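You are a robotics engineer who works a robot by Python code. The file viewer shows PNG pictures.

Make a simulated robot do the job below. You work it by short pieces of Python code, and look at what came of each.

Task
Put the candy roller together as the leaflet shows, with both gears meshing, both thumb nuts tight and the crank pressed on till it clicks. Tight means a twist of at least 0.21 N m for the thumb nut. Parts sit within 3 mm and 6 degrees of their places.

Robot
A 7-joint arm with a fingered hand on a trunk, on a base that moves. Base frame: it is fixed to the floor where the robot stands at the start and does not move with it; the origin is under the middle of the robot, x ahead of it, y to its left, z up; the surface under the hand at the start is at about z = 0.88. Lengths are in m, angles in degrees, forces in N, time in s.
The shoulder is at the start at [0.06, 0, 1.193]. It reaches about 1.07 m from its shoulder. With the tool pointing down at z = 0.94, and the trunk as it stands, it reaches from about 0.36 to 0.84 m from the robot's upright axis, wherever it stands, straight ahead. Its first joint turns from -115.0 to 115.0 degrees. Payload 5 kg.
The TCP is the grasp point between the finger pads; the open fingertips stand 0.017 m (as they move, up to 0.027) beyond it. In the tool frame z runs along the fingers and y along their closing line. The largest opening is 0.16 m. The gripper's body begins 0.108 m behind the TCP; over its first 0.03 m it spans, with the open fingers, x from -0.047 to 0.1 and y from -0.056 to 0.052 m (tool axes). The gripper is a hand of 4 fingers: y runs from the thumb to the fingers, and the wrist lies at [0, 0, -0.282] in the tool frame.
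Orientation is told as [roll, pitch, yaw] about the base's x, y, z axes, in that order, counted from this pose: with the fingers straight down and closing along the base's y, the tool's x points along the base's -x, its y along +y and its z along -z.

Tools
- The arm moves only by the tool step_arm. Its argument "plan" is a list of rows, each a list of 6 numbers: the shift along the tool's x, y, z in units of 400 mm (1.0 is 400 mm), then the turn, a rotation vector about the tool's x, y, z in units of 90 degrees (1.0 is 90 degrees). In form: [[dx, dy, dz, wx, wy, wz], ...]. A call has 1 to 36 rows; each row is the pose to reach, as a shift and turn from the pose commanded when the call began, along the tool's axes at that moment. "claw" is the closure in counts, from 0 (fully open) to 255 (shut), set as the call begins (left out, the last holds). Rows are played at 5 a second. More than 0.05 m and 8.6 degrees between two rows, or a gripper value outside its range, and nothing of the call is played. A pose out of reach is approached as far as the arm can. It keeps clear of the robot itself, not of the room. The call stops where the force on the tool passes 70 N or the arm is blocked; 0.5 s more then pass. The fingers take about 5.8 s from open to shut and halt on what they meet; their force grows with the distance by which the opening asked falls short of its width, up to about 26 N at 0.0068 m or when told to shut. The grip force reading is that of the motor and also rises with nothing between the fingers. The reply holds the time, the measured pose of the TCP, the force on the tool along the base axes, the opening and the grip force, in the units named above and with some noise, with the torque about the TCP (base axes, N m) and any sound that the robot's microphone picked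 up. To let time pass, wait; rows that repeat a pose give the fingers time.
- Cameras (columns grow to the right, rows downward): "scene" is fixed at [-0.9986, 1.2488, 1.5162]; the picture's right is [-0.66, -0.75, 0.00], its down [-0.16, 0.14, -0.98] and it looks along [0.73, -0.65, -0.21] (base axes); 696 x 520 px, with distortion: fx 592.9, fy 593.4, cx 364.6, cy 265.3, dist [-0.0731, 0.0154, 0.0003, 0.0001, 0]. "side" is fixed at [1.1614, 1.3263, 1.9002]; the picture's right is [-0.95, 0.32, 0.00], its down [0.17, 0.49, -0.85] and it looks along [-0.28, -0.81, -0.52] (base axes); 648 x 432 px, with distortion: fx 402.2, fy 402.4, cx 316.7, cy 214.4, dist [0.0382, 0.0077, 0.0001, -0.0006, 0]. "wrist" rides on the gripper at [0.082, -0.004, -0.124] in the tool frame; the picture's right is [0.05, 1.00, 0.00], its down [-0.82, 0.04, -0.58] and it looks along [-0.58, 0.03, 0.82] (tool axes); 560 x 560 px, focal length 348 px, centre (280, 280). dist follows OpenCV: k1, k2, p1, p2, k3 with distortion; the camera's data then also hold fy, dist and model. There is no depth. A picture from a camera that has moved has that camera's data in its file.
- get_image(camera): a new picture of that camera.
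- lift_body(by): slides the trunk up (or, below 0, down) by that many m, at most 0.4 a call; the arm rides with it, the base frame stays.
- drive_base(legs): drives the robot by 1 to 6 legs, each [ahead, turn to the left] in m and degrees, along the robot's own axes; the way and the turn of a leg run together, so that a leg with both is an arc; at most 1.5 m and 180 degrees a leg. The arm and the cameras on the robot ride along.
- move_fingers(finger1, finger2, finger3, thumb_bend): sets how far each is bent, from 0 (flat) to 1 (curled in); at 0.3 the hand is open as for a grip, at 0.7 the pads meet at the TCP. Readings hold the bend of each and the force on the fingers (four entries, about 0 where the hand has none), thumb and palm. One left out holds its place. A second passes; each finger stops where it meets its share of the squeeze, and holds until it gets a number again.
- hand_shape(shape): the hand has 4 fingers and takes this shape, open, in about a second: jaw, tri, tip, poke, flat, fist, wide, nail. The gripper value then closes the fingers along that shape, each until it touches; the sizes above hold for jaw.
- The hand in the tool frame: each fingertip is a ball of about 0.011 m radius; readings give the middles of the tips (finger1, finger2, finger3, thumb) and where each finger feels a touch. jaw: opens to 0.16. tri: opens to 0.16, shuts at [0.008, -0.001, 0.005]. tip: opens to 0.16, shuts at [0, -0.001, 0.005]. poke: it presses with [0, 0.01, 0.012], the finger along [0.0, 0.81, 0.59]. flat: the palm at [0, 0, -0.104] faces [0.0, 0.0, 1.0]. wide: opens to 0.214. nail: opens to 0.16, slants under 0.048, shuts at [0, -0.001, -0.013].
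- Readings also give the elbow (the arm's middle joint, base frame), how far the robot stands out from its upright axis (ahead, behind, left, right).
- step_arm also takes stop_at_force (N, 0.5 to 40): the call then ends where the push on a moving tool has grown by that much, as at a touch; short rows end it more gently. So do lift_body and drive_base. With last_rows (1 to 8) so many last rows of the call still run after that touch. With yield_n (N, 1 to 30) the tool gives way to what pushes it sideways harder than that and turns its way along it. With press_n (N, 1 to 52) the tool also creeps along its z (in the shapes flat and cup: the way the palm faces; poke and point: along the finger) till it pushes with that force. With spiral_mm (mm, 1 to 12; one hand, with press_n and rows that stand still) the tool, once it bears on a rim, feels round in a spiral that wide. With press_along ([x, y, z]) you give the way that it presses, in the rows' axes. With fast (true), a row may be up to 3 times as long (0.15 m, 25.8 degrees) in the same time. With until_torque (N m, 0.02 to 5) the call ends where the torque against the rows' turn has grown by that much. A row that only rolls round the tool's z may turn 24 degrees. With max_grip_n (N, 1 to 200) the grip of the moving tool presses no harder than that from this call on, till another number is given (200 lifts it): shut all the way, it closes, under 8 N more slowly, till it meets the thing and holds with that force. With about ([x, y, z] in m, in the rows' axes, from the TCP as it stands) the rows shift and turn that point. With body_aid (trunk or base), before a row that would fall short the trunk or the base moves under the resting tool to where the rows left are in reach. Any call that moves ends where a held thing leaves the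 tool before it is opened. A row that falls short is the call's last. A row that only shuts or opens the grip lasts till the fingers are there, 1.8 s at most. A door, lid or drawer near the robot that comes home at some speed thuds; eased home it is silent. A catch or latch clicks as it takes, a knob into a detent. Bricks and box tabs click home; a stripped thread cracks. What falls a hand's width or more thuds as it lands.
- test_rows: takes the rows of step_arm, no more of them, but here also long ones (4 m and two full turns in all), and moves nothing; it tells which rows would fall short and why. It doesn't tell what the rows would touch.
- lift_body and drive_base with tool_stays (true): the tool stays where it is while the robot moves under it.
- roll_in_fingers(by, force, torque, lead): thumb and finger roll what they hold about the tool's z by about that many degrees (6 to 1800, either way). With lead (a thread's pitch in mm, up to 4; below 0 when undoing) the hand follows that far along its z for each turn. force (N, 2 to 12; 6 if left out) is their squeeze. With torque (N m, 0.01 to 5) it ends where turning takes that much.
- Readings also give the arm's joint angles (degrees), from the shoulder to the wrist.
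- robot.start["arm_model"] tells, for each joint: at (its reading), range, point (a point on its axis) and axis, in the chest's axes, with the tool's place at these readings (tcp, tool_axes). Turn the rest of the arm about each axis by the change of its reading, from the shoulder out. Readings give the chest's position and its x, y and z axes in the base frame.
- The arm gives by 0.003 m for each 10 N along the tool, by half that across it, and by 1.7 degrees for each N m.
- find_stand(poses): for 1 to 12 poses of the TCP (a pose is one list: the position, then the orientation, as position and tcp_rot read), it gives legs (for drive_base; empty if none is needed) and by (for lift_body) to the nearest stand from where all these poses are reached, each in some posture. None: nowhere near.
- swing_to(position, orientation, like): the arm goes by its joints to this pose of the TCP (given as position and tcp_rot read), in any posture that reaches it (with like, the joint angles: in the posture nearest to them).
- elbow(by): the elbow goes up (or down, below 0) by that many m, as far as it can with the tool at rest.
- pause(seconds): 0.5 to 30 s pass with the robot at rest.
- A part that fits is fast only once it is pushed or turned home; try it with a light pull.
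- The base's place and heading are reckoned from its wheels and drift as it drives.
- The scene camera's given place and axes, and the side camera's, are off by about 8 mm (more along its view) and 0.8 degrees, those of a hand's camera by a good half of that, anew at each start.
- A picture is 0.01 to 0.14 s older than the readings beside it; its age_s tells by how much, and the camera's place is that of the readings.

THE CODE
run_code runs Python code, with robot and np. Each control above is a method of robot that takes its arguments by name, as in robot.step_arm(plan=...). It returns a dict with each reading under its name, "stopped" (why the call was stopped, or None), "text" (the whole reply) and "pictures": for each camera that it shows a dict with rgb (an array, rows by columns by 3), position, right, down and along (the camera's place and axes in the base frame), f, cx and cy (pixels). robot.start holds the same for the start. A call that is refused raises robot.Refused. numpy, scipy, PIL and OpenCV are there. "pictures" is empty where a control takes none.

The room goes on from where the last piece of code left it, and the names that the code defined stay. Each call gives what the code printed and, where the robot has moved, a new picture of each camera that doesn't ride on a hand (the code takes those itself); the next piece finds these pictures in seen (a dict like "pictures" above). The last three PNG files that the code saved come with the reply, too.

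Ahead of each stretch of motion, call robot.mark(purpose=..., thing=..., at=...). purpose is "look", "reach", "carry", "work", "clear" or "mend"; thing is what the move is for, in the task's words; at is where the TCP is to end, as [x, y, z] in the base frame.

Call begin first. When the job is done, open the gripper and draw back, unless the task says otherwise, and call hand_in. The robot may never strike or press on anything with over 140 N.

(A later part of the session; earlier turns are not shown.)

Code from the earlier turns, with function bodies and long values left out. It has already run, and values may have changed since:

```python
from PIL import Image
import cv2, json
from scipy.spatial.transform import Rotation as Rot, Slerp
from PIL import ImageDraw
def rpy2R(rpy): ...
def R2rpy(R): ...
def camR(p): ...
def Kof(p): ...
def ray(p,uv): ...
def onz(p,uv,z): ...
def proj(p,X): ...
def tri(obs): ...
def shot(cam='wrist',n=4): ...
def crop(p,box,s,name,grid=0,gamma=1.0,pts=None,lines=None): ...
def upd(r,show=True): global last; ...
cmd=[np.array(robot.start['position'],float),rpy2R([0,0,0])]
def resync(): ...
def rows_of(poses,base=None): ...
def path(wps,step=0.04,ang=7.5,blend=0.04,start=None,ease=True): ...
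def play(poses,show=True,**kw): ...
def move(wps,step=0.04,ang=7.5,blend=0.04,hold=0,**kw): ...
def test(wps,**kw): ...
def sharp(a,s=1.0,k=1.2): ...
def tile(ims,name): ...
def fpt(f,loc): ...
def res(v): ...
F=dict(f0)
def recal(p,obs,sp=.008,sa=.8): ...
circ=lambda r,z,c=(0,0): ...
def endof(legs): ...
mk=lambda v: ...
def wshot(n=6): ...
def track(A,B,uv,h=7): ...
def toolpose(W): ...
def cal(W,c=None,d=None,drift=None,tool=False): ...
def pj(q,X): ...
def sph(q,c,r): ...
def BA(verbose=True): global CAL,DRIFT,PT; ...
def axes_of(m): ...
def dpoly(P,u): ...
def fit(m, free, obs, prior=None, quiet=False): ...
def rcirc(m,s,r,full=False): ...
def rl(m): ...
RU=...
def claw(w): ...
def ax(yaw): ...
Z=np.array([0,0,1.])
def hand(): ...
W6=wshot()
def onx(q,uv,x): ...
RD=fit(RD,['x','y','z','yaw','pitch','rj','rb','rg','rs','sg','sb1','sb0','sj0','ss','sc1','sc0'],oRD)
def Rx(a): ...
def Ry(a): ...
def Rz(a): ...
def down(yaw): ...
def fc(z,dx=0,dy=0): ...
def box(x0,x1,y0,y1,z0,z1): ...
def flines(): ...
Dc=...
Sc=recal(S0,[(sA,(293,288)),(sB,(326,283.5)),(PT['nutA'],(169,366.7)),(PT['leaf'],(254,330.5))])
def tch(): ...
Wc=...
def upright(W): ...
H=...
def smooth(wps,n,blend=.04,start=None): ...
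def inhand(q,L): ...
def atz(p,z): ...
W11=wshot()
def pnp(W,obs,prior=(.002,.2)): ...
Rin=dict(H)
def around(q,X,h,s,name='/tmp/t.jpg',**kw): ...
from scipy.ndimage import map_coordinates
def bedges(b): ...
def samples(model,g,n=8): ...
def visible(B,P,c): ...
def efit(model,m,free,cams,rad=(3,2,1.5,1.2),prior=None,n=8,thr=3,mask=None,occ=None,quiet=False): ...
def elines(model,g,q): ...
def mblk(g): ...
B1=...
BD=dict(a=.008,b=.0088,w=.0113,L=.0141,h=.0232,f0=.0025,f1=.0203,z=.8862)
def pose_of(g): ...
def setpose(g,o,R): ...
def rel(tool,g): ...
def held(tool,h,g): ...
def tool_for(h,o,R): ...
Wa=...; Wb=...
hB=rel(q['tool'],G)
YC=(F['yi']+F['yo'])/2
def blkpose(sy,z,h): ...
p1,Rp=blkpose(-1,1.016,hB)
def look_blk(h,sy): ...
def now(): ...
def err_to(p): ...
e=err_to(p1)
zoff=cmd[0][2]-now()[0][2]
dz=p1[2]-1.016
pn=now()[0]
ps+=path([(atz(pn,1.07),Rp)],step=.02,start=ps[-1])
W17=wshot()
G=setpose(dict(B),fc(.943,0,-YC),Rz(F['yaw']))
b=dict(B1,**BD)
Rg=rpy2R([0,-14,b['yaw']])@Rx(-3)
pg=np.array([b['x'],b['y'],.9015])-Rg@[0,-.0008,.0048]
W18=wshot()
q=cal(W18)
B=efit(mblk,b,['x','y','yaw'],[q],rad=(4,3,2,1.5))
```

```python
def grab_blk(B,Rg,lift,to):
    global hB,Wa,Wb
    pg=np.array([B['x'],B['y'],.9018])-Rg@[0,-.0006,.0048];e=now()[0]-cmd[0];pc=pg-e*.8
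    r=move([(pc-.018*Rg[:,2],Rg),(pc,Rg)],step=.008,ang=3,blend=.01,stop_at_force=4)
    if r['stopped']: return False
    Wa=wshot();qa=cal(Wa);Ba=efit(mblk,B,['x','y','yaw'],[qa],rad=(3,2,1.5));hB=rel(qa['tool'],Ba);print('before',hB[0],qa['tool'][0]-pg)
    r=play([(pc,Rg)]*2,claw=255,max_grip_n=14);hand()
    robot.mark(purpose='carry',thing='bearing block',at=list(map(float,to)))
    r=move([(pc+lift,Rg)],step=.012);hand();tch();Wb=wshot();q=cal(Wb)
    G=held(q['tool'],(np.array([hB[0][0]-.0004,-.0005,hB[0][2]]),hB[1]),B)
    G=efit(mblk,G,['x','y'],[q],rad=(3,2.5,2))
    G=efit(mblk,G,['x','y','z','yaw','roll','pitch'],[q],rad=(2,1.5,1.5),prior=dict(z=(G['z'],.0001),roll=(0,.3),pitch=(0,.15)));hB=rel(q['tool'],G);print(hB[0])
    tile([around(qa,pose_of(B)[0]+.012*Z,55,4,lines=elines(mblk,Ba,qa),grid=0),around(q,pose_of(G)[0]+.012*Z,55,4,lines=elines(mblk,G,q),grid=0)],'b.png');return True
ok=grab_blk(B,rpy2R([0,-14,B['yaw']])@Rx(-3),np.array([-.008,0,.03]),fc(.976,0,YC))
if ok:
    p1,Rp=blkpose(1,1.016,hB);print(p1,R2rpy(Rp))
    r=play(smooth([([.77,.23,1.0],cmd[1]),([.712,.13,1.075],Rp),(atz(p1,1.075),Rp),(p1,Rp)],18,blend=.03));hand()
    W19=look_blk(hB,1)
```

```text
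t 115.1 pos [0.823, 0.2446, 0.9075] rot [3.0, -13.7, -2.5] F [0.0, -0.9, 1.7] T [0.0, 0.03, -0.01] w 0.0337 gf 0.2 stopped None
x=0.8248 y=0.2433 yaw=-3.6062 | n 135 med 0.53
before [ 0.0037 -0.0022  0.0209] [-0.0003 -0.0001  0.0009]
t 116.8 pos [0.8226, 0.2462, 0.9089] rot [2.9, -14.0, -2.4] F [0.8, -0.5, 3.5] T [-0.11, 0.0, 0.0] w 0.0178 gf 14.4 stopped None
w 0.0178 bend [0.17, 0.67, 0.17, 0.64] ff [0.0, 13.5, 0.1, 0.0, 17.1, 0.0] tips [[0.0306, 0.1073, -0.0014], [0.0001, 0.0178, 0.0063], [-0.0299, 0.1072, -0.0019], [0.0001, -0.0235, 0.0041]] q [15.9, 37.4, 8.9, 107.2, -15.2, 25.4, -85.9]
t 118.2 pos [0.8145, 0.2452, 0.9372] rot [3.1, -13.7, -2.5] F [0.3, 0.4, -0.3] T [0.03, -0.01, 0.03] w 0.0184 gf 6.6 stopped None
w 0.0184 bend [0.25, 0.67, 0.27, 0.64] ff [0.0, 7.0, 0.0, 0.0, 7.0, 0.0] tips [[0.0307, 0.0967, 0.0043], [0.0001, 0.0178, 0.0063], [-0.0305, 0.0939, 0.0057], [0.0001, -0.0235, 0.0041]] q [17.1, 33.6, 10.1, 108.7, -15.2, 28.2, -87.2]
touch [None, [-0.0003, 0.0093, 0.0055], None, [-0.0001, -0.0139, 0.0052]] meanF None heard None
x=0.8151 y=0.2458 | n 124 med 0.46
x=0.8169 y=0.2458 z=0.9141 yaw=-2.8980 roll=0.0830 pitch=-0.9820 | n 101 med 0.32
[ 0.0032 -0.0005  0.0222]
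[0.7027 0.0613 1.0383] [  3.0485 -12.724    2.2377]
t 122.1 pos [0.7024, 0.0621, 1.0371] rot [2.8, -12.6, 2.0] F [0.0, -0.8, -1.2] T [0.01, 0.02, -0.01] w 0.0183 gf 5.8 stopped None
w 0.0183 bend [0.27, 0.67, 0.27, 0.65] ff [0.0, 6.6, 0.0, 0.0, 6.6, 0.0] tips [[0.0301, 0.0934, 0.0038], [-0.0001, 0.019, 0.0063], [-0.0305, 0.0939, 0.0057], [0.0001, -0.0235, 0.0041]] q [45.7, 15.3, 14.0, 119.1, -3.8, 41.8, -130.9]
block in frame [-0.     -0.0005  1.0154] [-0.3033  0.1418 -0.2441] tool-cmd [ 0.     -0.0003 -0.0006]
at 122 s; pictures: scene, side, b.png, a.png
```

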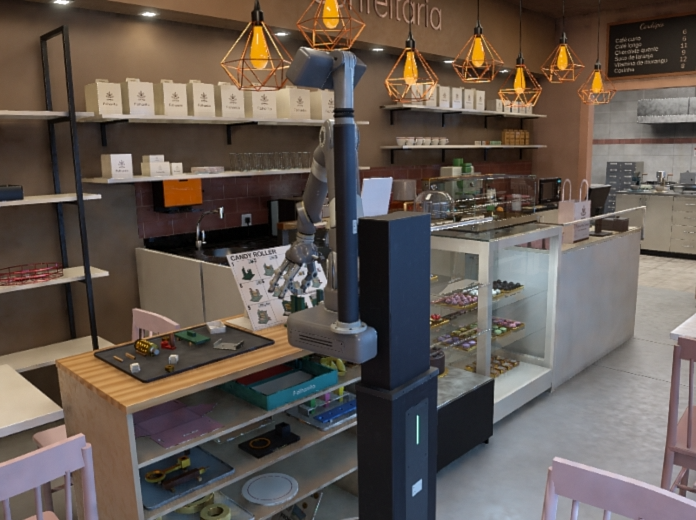

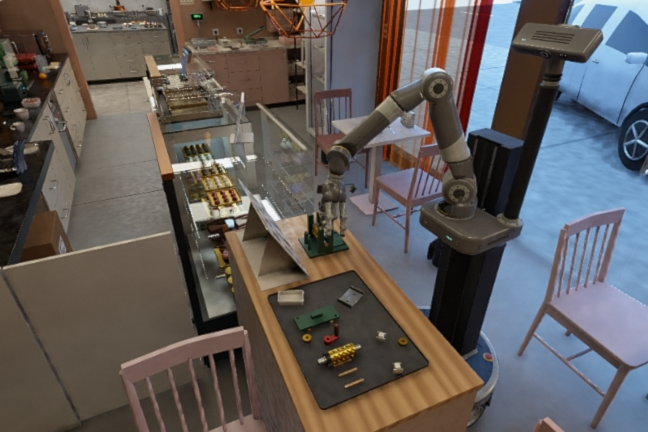

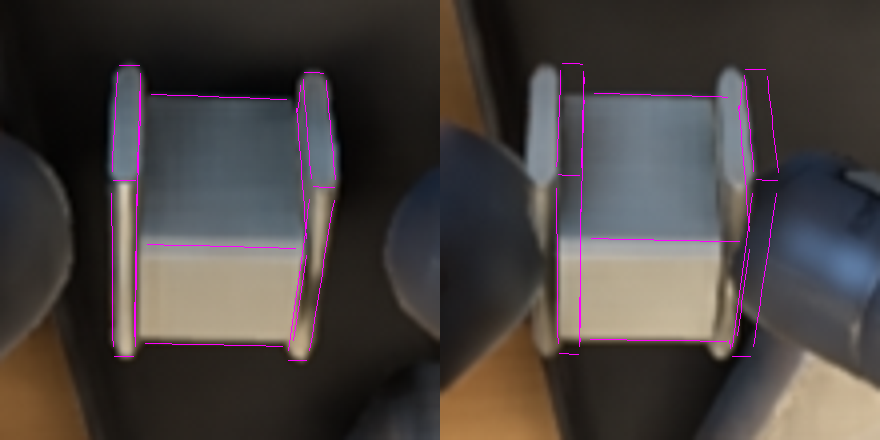

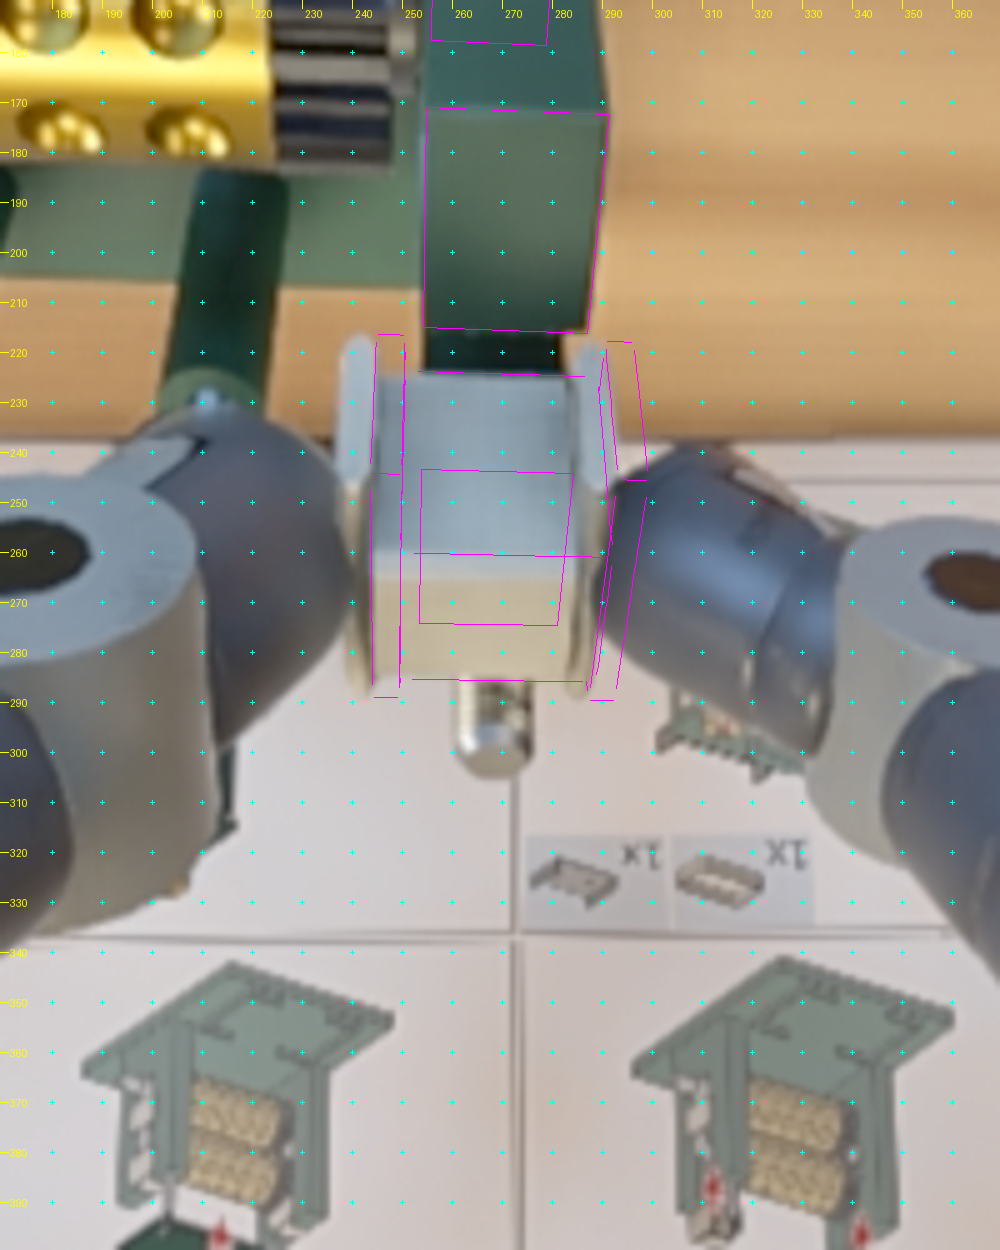

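```python
q=cal(W19);G=held(q['tool'],(hB[0]+[0,-.0027,0],hB[1]),B)
G=efit(mblk,G,['x','y','z','yaw','roll','pitch'],[q],rad=(2,1.5,1.5),prior=dict(z=(G['z'],.0001),roll=(0,.3),pitch=(0,.15)));hB=rel(q['tool'],G);print(hB[0])
around(q,pose_of(G)[0]+.012*Z,55,4,'b.png',lines=elines(mblk,G,q),grid=0)
def insert_blk(sy,zend):
    global p1,Rp
    p1,Rp=blkpose(sy,1.016,hB)
    e=err_to(p1);print(e)
    r=move([(cmd[0]+[e[0],e[1],e[2]-.0035],Rp)],step=.002)
    e=err_to(p1);print(e);zoff=cmd[0][2]-now()[0][2];dz=p1[2]-1.016
    if np.hypot(*e[:2])<.0013:
        pc=cmd[0]+[e[0]*.7,e[1]*.7,0]
        r=move([(pc-.0007*Z,Rp),(atz(pc,zend+dz+zoff),Rp)],step=.004,blend=.001,stop_at_force=3);hand();tch()
    return look_blk(hB,sy)
W20=insert_blk(1,.956)
```

```text
x=0.7049 y=0.0592 z=1.0151 yaw=2.5924 roll=-0.1905 pitch=0.0168 | n 137 med 0.44
[ 0.0029 -0.003   0.0225]
[-0.0004  0.0029  0.001 ]
t 123.0 pos [0.7007, 0.0657, 1.0339] rot [2.7, -12.6, 1.3] F [0.0, -1.0, 0.2] T [0.0, -0.04, 0.0] w 0.0183 gf 6.1 stopped None
[ 0.001  -0.0016  0.0048]
block in frame [-0.001   0.0015  1.0112] [-0.1948  0.0334 -0.042 ] tool-cmd [-0.001   0.0012 -0.0019]
at 123 s; pictures: scene, side, b.png, a.png
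```

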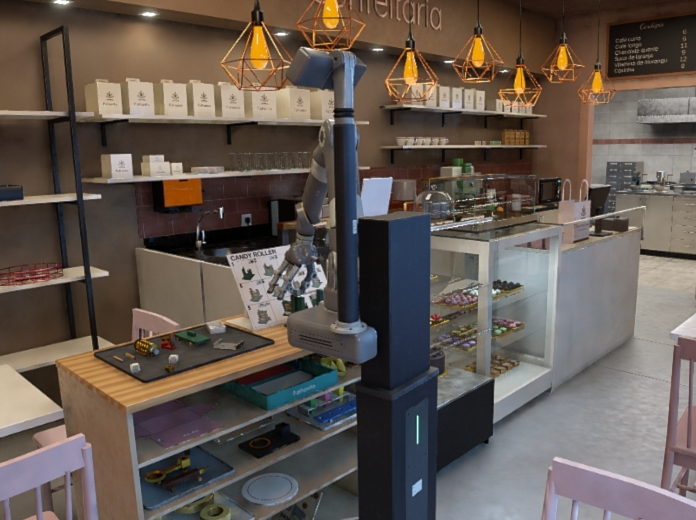

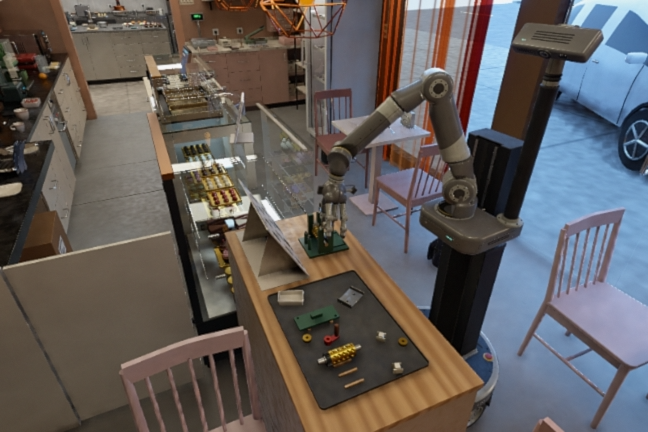

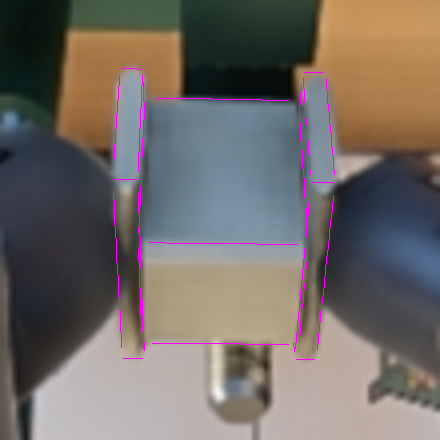

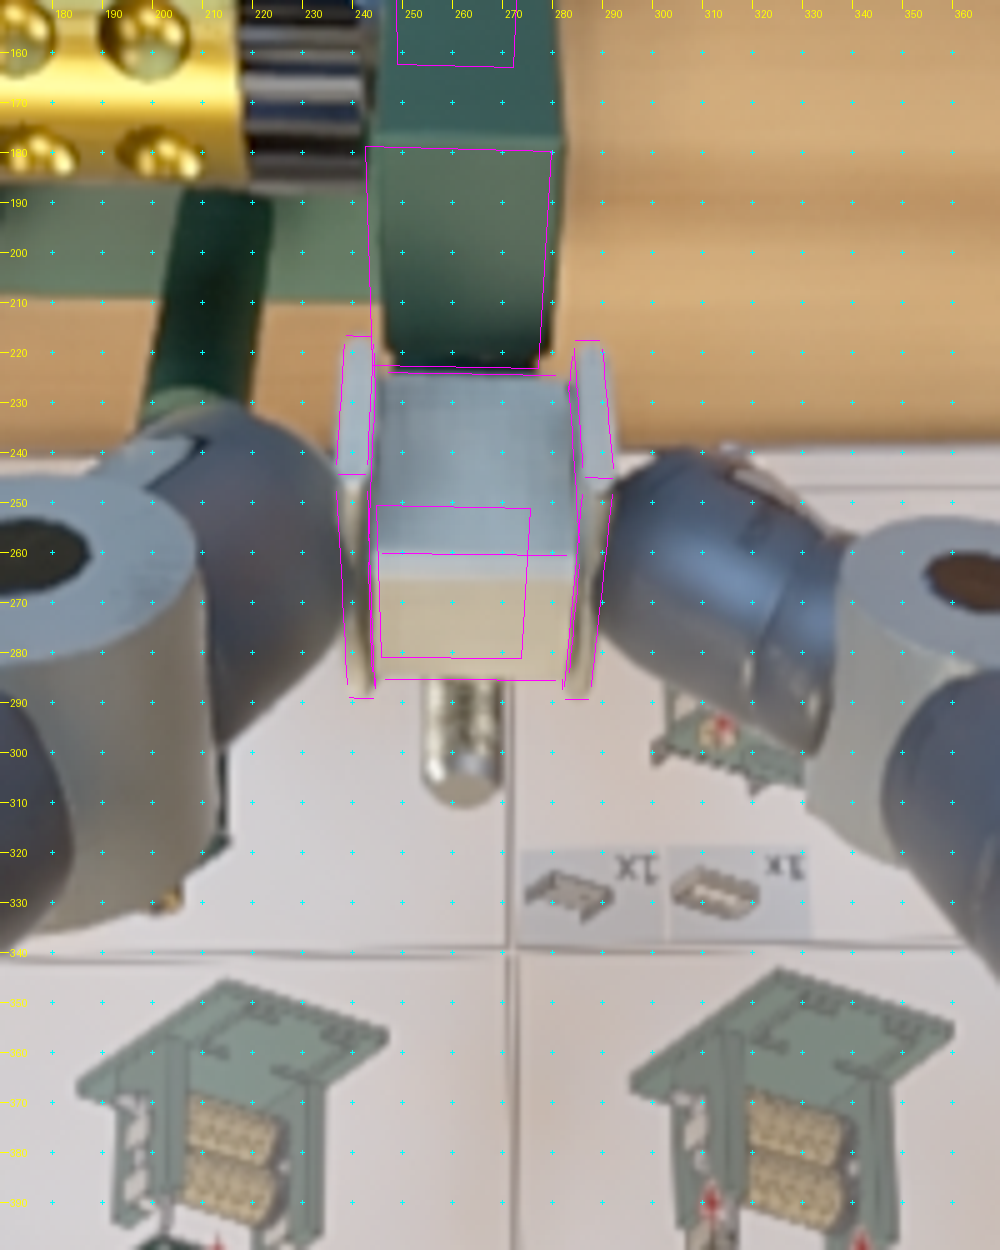

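```python
def mfr(g):
    return [(min(sx*F['xs'],sx*F['xo']),max(sx*F['xs'],sx*F['xo']),min(sy*F['yi'],sy*F['yo']),max(sy*F['yi'],sy*F['yo']),F['zb'],F['zt']) for sx in(1,-1) for sy in(1,-1)]+[(-F['xf'],F['xb'],-F['yb'],F['yb'],F['z0'],F['zb'])]
def greenmask(q,u,X):
    a=q['rgb'].astype(float);g=((a[...,1]>a[...,0]*1.08)&(a[...,1]>a[...,2]*.98)).astype(np.uint8);g=cv2.dilate(g,np.ones((7,7),np.uint8))
    ui=np.clip(u.round().astype(int),0,559);return g[ui[:,1],ui[:,0]]>0
def reg(W,zsd=.0005):
    W.pop('d',None);q=cal(W);m=dict(x=F['x'],y=F['y'],z=0,yaw=F['yaw'])
    g=efit(mfr,m,['x','y','z'],[q],rad=(4,3,2,1.5),prior=dict(z=(0,zsd/5)),mask=greenmask,n=12,quiet=True)
    W['d']=np.r_[m['x']-g['x'],m['y']-g['y'],-g['z'],0,0,0];print('reg',W['d'][:3]);return cal(W)
def look_blk(h,sy):
    W=wshot();q=reg(W);G=held(q['tool'],h,B)
    crop(q,(190,150,350,350),4,'a.png',lines=elines(mblk,G,q)+flines(),gamma=.7)
    o,R=pose_of(G);print('block in frame',Rz(-F['yaw'])@(o-fc(0,0,sy*YC)),Rot.from_matrix(Rz(-F['yaw'])@R).as_euler('xyz',degrees=True),'tool-cmd',q['tool'][0]-cmd[0]);return W
q=reg(W20);e=p1-q['tool'][0];print(e,q['tool'][0]-cmd[0])
pc=cmd[0]+[e[0],e[1],0]
if np.hypot(*e[:2])<.0012:
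    r=move([(pc-.0007*Z,Rp),(atz(pc,.956+p1[2]-1.016),Rp)],step=.004,blend=.001,stop_at_force=2.5);hand();tch()
    W21=look_blk(hB,1)
```

```text
reg [ 0.0009 -0.0011  0.0005]
[ 0.0001 -0.0004  0.0043] [-0.0001  0.0001 -0.0014]
t 126.8 pos [0.702, 0.0642, 0.9766] rot [2.8, -12.6, 1.3] F [0.0, 0.0, -0.6] T [-0.01, 0.0, 0.0] w 0.0184 gf 6.6 stopped None
w 0.0184 bend [0.27, 0.67, 0.27, 0.65] ff [0.0, 6.6, 0.1, 0.0, 6.7, 0.1] tips [[0.0301, 0.0934, 0.0038], [-0.0001, 0.019, 0.0063], [-0.0305, 0.0939, 0.0057], [0.0001, -0.0235, 0.0041]] q [44.7, 21.5, 13.5, 121.5, -2.2, 31.5, -127.0]
touch [None, [0.0004, 0.0086, 0.0058], None, [0.0007, -0.0139, 0.005]] meanF None heard None
reg [ 0.0009 -0.0001 -0.    ]
block in frame [0.0004 0.     0.9545] [-0.1521 -0.0037  0.0351] tool-cmd [ 0.0003  0.0002 -0.0015]
at 127 s; pictures: scene, side, a.png
```

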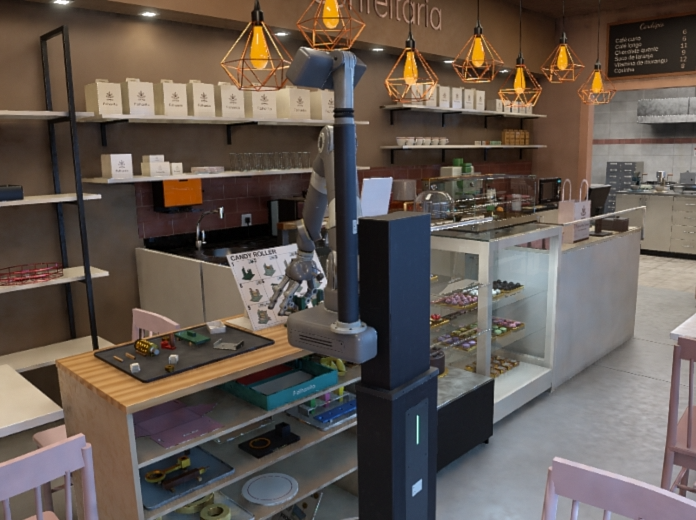

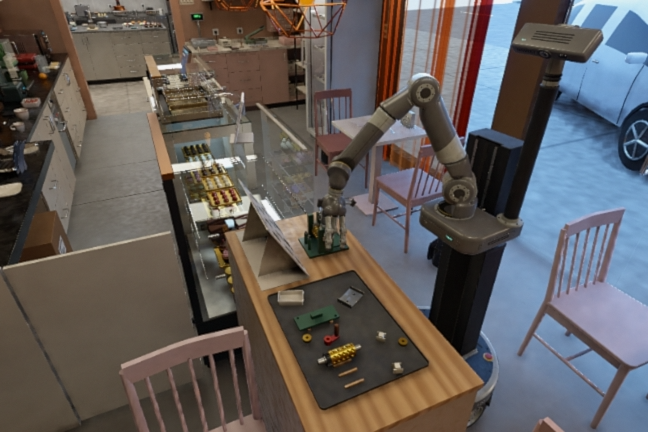

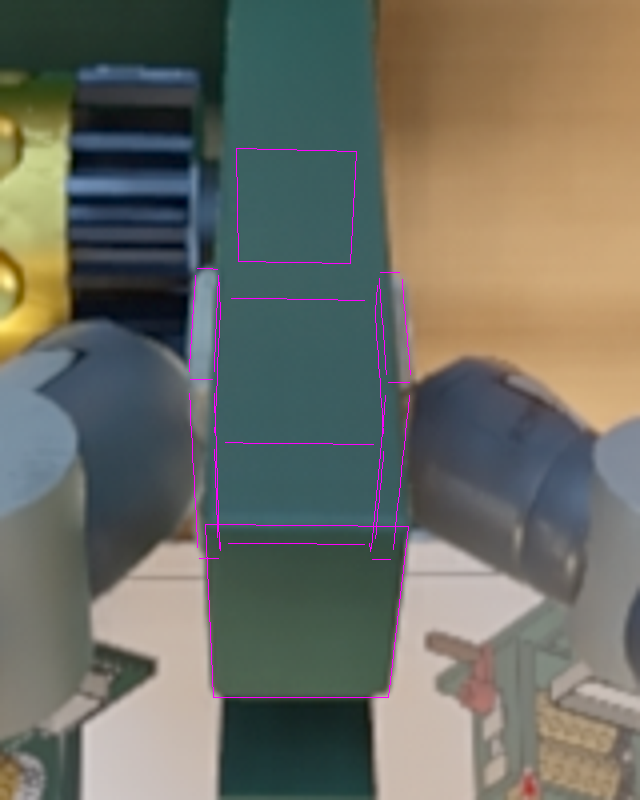

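```python
pc=cmd[0]+[0,.0006,-.001]
play([(pc,Rp)])
robot.mark(purpose='clear',thing='bearing block',at=[.70,.11,1.085])
ps=[(pc,Rp)]*2
ps+=path([(atz(pc,1.07),Rp),([.705,.11,1.085],rpy2R([0,-5,-25]))],step=.02,start=ps[-1],blend=.015)
r=play(ps,claw=claw(.04));hand();tch()
W22=wshot();q=reg(W22)
L=[]
for sy in(1,-1): L+=elines(mblk,setpose(dict(B),fc(.943,0,sy*YC),Rz(F['yaw'])),q)
crop(q,(20,30,330,260),5,'a.png',lines=L,gamma=.7)
D=shot('side',8);crop(D,(295,200,355,265),12,'b.png',gamma=.6)
```

```text
t 127.3 pos [0.7031, 0.0644, 0.9765] rot [2.8, -12.6, 1.3] F [-0.3, 0.5, -0.5] T [0.01, -0.02, 0.03] w 0.0184 gf 6.8 stopped None
t 131.3 pos [0.7038, 0.1108, 1.0844] rot [-0.2, -4.9, -25.1] F [0.3, 0.9, -0.8] T [0.0, 0.07, 0.03] w 0.0373 gf 0.0 stopped None
w 0.0373 bend [0.01, 0.6, 0.02, 0.6] ff [0.0, 0.0, 0.0, 0.0, 0.0, 0.0] tips [[0.0297, 0.1243, -0.0154], [0.0, 0.0294, 0.0075], [-0.0298, 0.1241, -0.0151], [0.0003, -0.0328, 0.0052]] q [31.6, 12.6, 10.2, 113.3, -20.2, 58.0, -89.1]
touch None meanF None heard None
reg [ 0.0004 -0.0008 -0.0005]
at 131 s; pictures: scene, side, a.png, b.png
```

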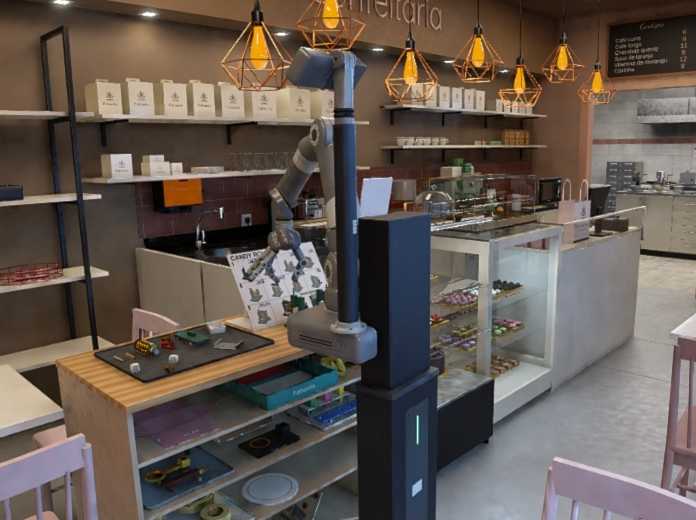

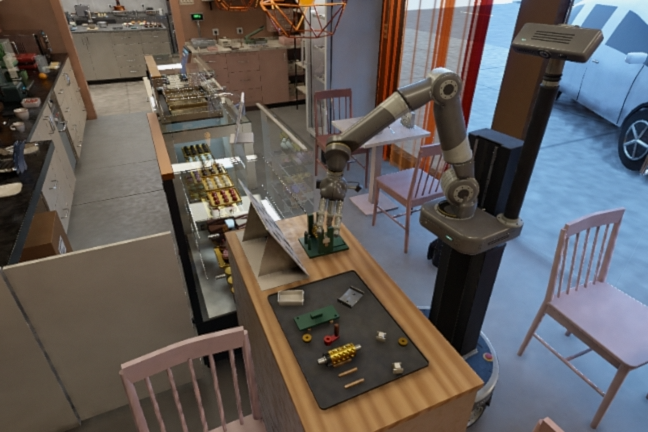

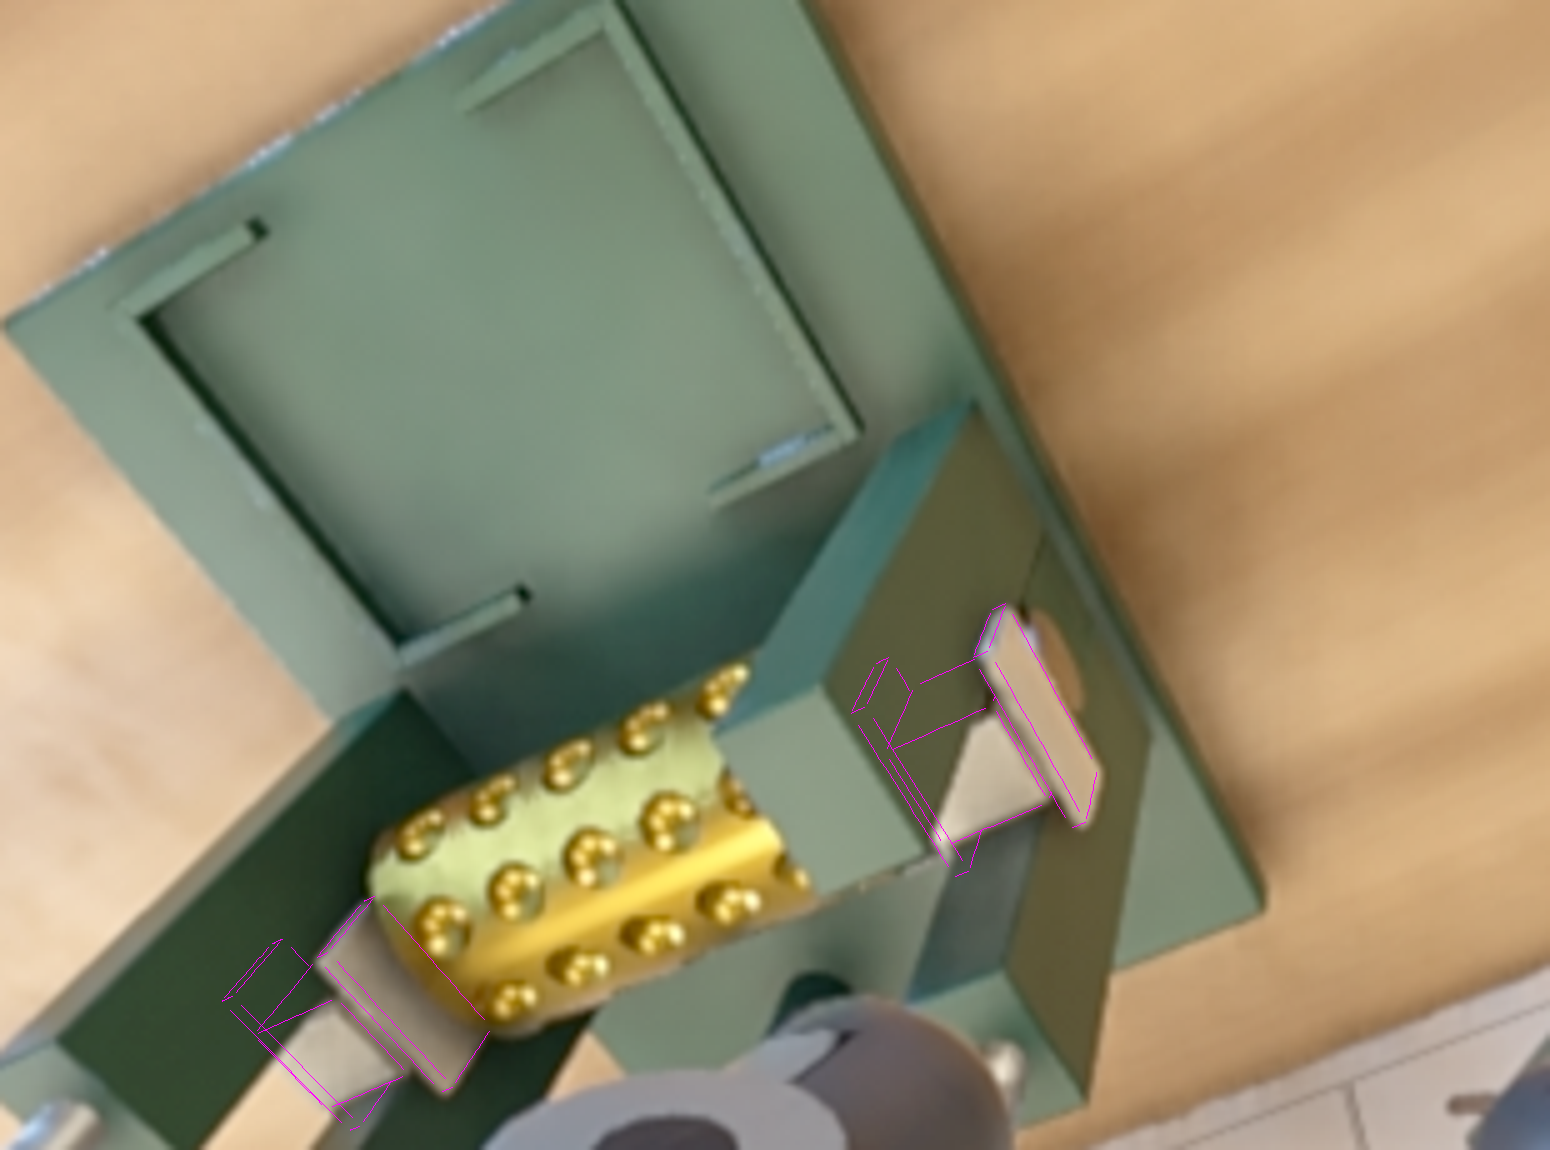

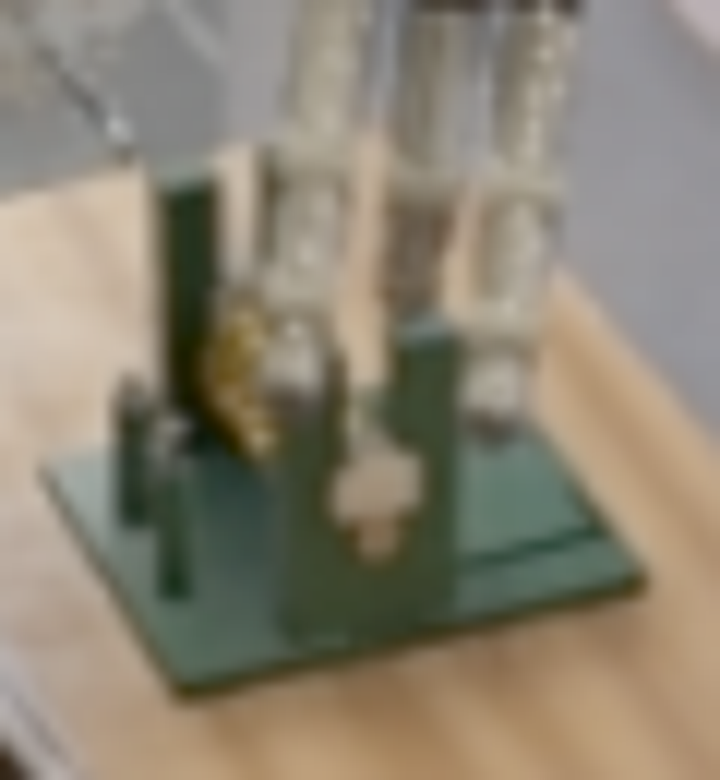

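```python
RU.update(z=.9062,rj=.0078,rb=.0197,rg=.0204)
Rg=down(RU['yaw']-180)@Rx(-3);pg=np.array([RU['x'],RU['y'],.9062])-Rg@[.002,-.0012,.002]
robot.mark(purpose='reach',thing='upper roller',at=list(map(float,pg)))
upd(robot.hand_shape(shape='jaw'))
r=play(smooth([([.76,.36,1.08],down(-100)),(pg+.1*Z,Rg),(pg+.06*Z,Rg)],28,blend=.05),claw=claw(.051));hand()
W23=wshot();q=cal(W23);crop(q,(190,20,370,340),4,'a.png',lines=rl(RU),gamma=.7,grid=10)
def unwrap(q,m,gain=.5):
    R,o=axes_of(m);A=np.radians(np.linspace(-70,70,1121));rows=[]
    sr=[(m['sg'],r) for r in np.linspace(.015,.0204,36)]+[(s,.0204) for s in np.linspace(m['sg'],m['sb1'],45)]+[(s,.0197) for s in np.linspace(m['sb1'],.018,55)]
    for s,r in sr:
        u=pj(q,o+np.c_[A*0+s,r*np.sin(A),r*np.cos(A)]@R.T);rows.append(np.stack([map_coordinates(q['rgb'][...,c].astype(float),[u[:,1],u[:,0]],order=3) for c in range(3)],-1))
    im=Image.fromarray((255*(np.clip(rows,0,255)/255)**gain).astype(np.uint8));d=ImageDraw.Draw(im)
    for a in range(-60,61,15): d.line([((a+70)*8,0),((a+70)*8,8)],fill=(255,255,0));d.text(((a+70)*8+2,0),str(a),fill=(255,255,0))
    return im
def vtile(ims,name):
    o=Image.new('RGB',(max(i.width for i in ims),sum(i.height+4 for i in ims)));y=0
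    for i in ims:o.paste(i,(0,y));y+=i.height+4
    o.save(name)
Rin.update(x=F['x'],y=F['y']+.0005,z=.935,yaw=F['yaw']+90)
vtile([unwrap(cal(W6),RD),unwrap(q,RU),unwrap(cal(W19),Rin),unwrap(cal(W21),Rin),unwrap(reg(W17),Rin),unwrap(upright(W11),H)],'b.png')
```

```text
t 132.2 pos [0.7037, 0.1106, 1.0846] rot [-0.2, -4.9, -25.0] F [-0.1, 0.7, 0.4] T [0.01, 0.04, -0.03] w 0.1601 gf 0.1 stopped None
t 138.3 pos [0.8431, 0.573, 0.9666] rot [3.0, -0.1, -175.0] F [0.0, -0.8, 0.7] T [-0.02, -0.02, 0.0] w 0.0517 gf 0.1 stopped None
w 0.0517 bend [0.58, 0.57, 0.57, 0.57] ff [0.1, 0.1, 0.1, 0.0, 0.0, 0.0] tips [[0.0298, 0.0363, 0.0065], [0.0003, 0.0361, 0.0058], [-0.0297, 0.0366, 0.006], [-0.0002, -0.0377, 0.0047]] q [-25.3, 55.8, -9.2, 59.5, -16.8, 78.5, 90.6]
reg [ 0.0008 -0.0001 -0.0008]
at 138 s; pictures: scene, side, a.png, b.png
```

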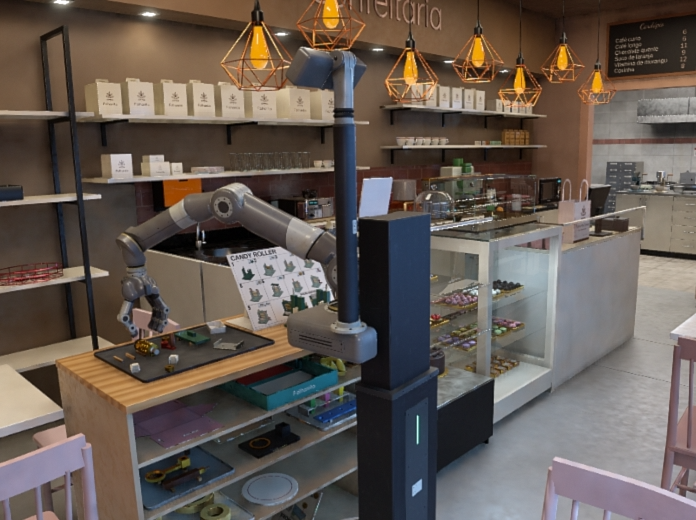

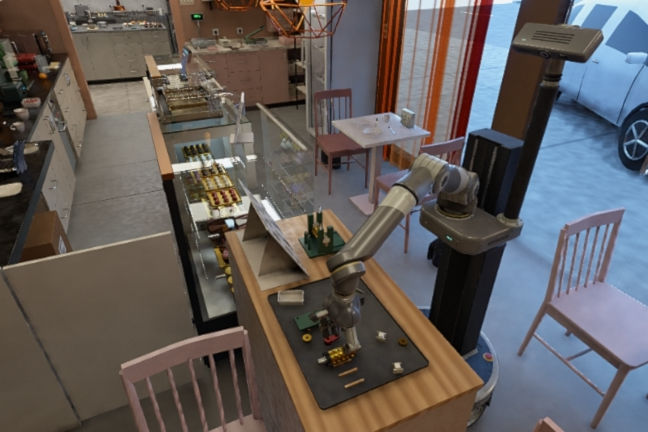

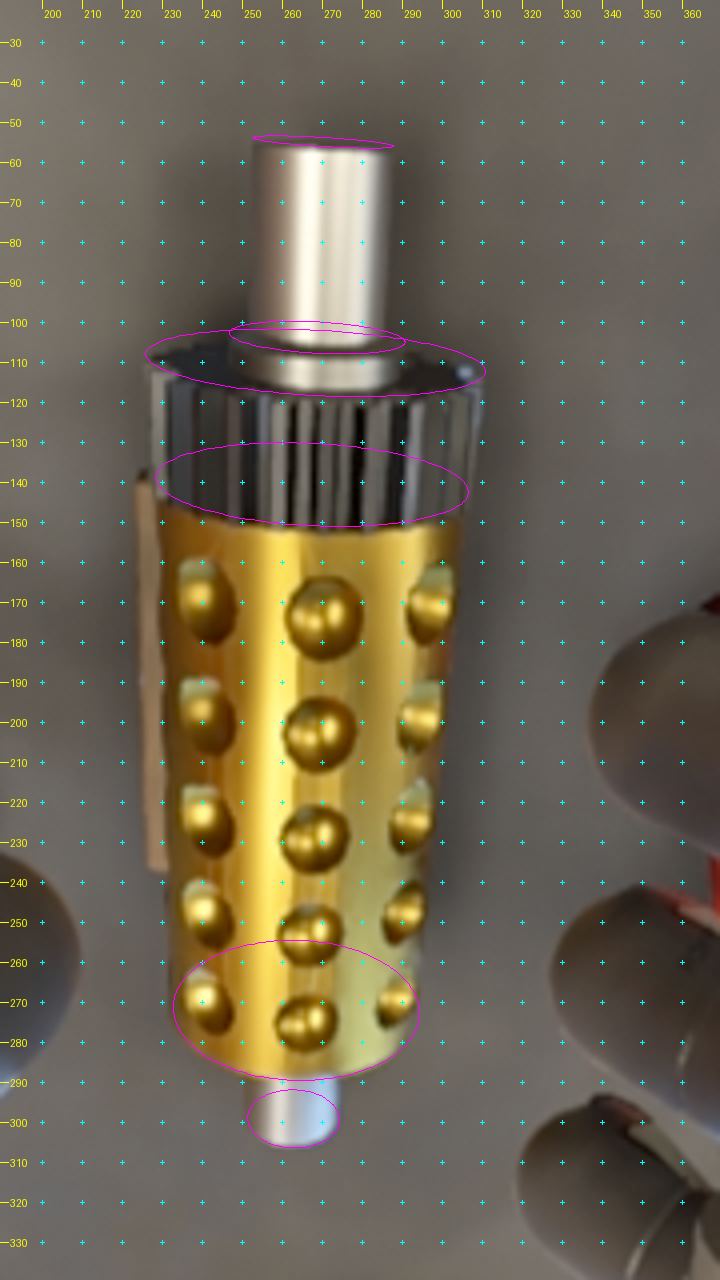

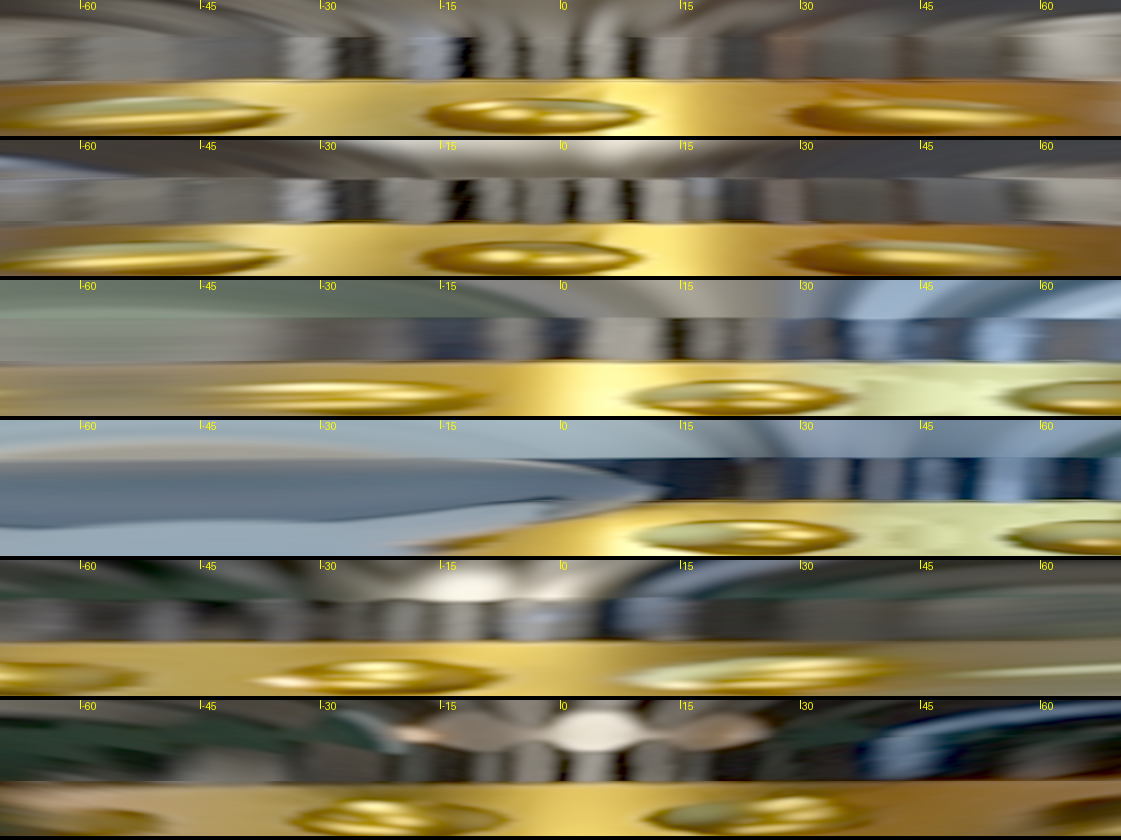

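```python
RU=fit(RU,['x','y','yaw'],[(q,'s','rj',[(252.5,57),(287.3,59),(251.5,95),(285.3,97),(250.8,295),(274.5,295)]),(q,'c',('sj1','rj'),[(270,56)]),(q,'c',('sc1','rc'),[(268,108.3)]),(q,'c',('sb0','rb'),[(263,289)]),(q,'c',('sj0','rj'),[(263,306)]),(q,'s','rb',[(228.5,155),(305.5,158),(231.8,270),(293.8,273)])])
Rg=down(RU['yaw']-180)@Rx(-1);ctr=np.array([RU['x'],RU['y'],.9062]);pg=ctr-Rg@[.0025,-.0012,.0018]
r=move([(pg+.03*Z,Rg),(pg,Rg)],step=.008,ang=3,blend=.01,stop_at_force=4);hand()
if not r['stopped']:
    r=play([(pg,Rg)]*3,claw=255,max_grip_n=200);hand();tch();Wa=wshot()
    robot.mark(purpose='carry',thing='upper roller',at=list(map(float,fc(.977))))
    r=move([(pg+.01*Z,Rg)],step=.004);hand();tch();Wb=wshot()
    tile([crop(W,(170,40,400,400),3.5,'/tmp/t.jpg',grid=10,gamma=.6) for W in(Wa,Wb)],'a.png')
tile([crop(Wc,(215,320,310,390),9,'/tmp/t.jpg',grid=10,gamma=.6),crop(Wb,(205,120,335,215),7,'/tmp/t.jpg',grid=10,gamma=.45)],'b.png')
```

```text
x=0.8462(0.0001) y=0.5731(0.0001) yaw=5.0185(0.0778) | rms 0.39 max 0.67
t 141.2 pos [0.8423, 0.5731, 0.9068] rot [0.8, -0.1, -175.0] F [-0.5, -0.2, 0.1] T [0.0, -0.01, -0.01] w 0.0517 gf 0.1 stopped None
w 0.0517 bend [0.58, 0.57, 0.57, 0.57] ff [0.0, 0.1, 0.0, 0.0, 0.0, 0.0] tips [[0.0298, 0.0363, 0.0065], [0.0003, 0.0361, 0.0058], [-0.0297, 0.0366, 0.006], [-0.0002, -0.0377, 0.0047]] q [-24.0, 59.3, -7.7, 61.9, -12.6, 70.1, 92.2]
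t 143.5 pos [0.8426, 0.5729, 0.9069] rot [0.9, -0.2, -175.0] F [0.5, 0.7, 0.9] T [-0.04, 0.01, 0.0] w 0.0366 gf 26.2 stopped None
w 0.0366 bend [0.62, 0.62, 0.62, 0.61] ff [7.4, 7.6, 7.7, 0.0, 22.3, 0.0] tips [[0.0308, 0.0286, 0.0057], [0.0006, 0.0272, 0.0062], [-0.03, 0.0268, 0.0059], [0.0, -0.0301, 0.0026]] q [-24.0, 59.4, -7.8, 61.7, -12.6, 70.3, 92.2]
touch [[0.0295, 0.0199, 0.0046], [-0.0001, 0.0191, 0.0049], [-0.0306, 0.0185, 0.0055], [0.0, -0.0196, 0.0029]] meanF [0.1, -0.05, -0.11] heard None
t 144.8 pos [0.8442, 0.5732, 0.9178] rot [0.8, -0.2, -175.0] F [0.2, -0.7, -9.6] T [0.01, 0.0, -0.01] w 0.0365 gf 26.2 stopped None
w 0.0365 bend [0.62, 0.62, 0.62, 0.61] ff [7.2, 7.5, 7.4, 0.1, 21.9, 0.0] tips [[0.0308, 0.0286, 0.0057], [0.0006, 0.0272, 0.0062], [-0.03, 0.0268, 0.0059], [0.0, -0.0301, 0.0026]] q [-24.0, 58.5, -7.9, 61.6, -12.9, 71.5, 91.6]
touch [[0.0303, 0.019, 0.0057], [-0.0006, 0.0186, 0.0047], [-0.0306, 0.0188, 0.0052], [0.0, -0.02, 0.0033]] meanF None heard None
at 145 s; pictures: scene, side, a.png, b.png
```

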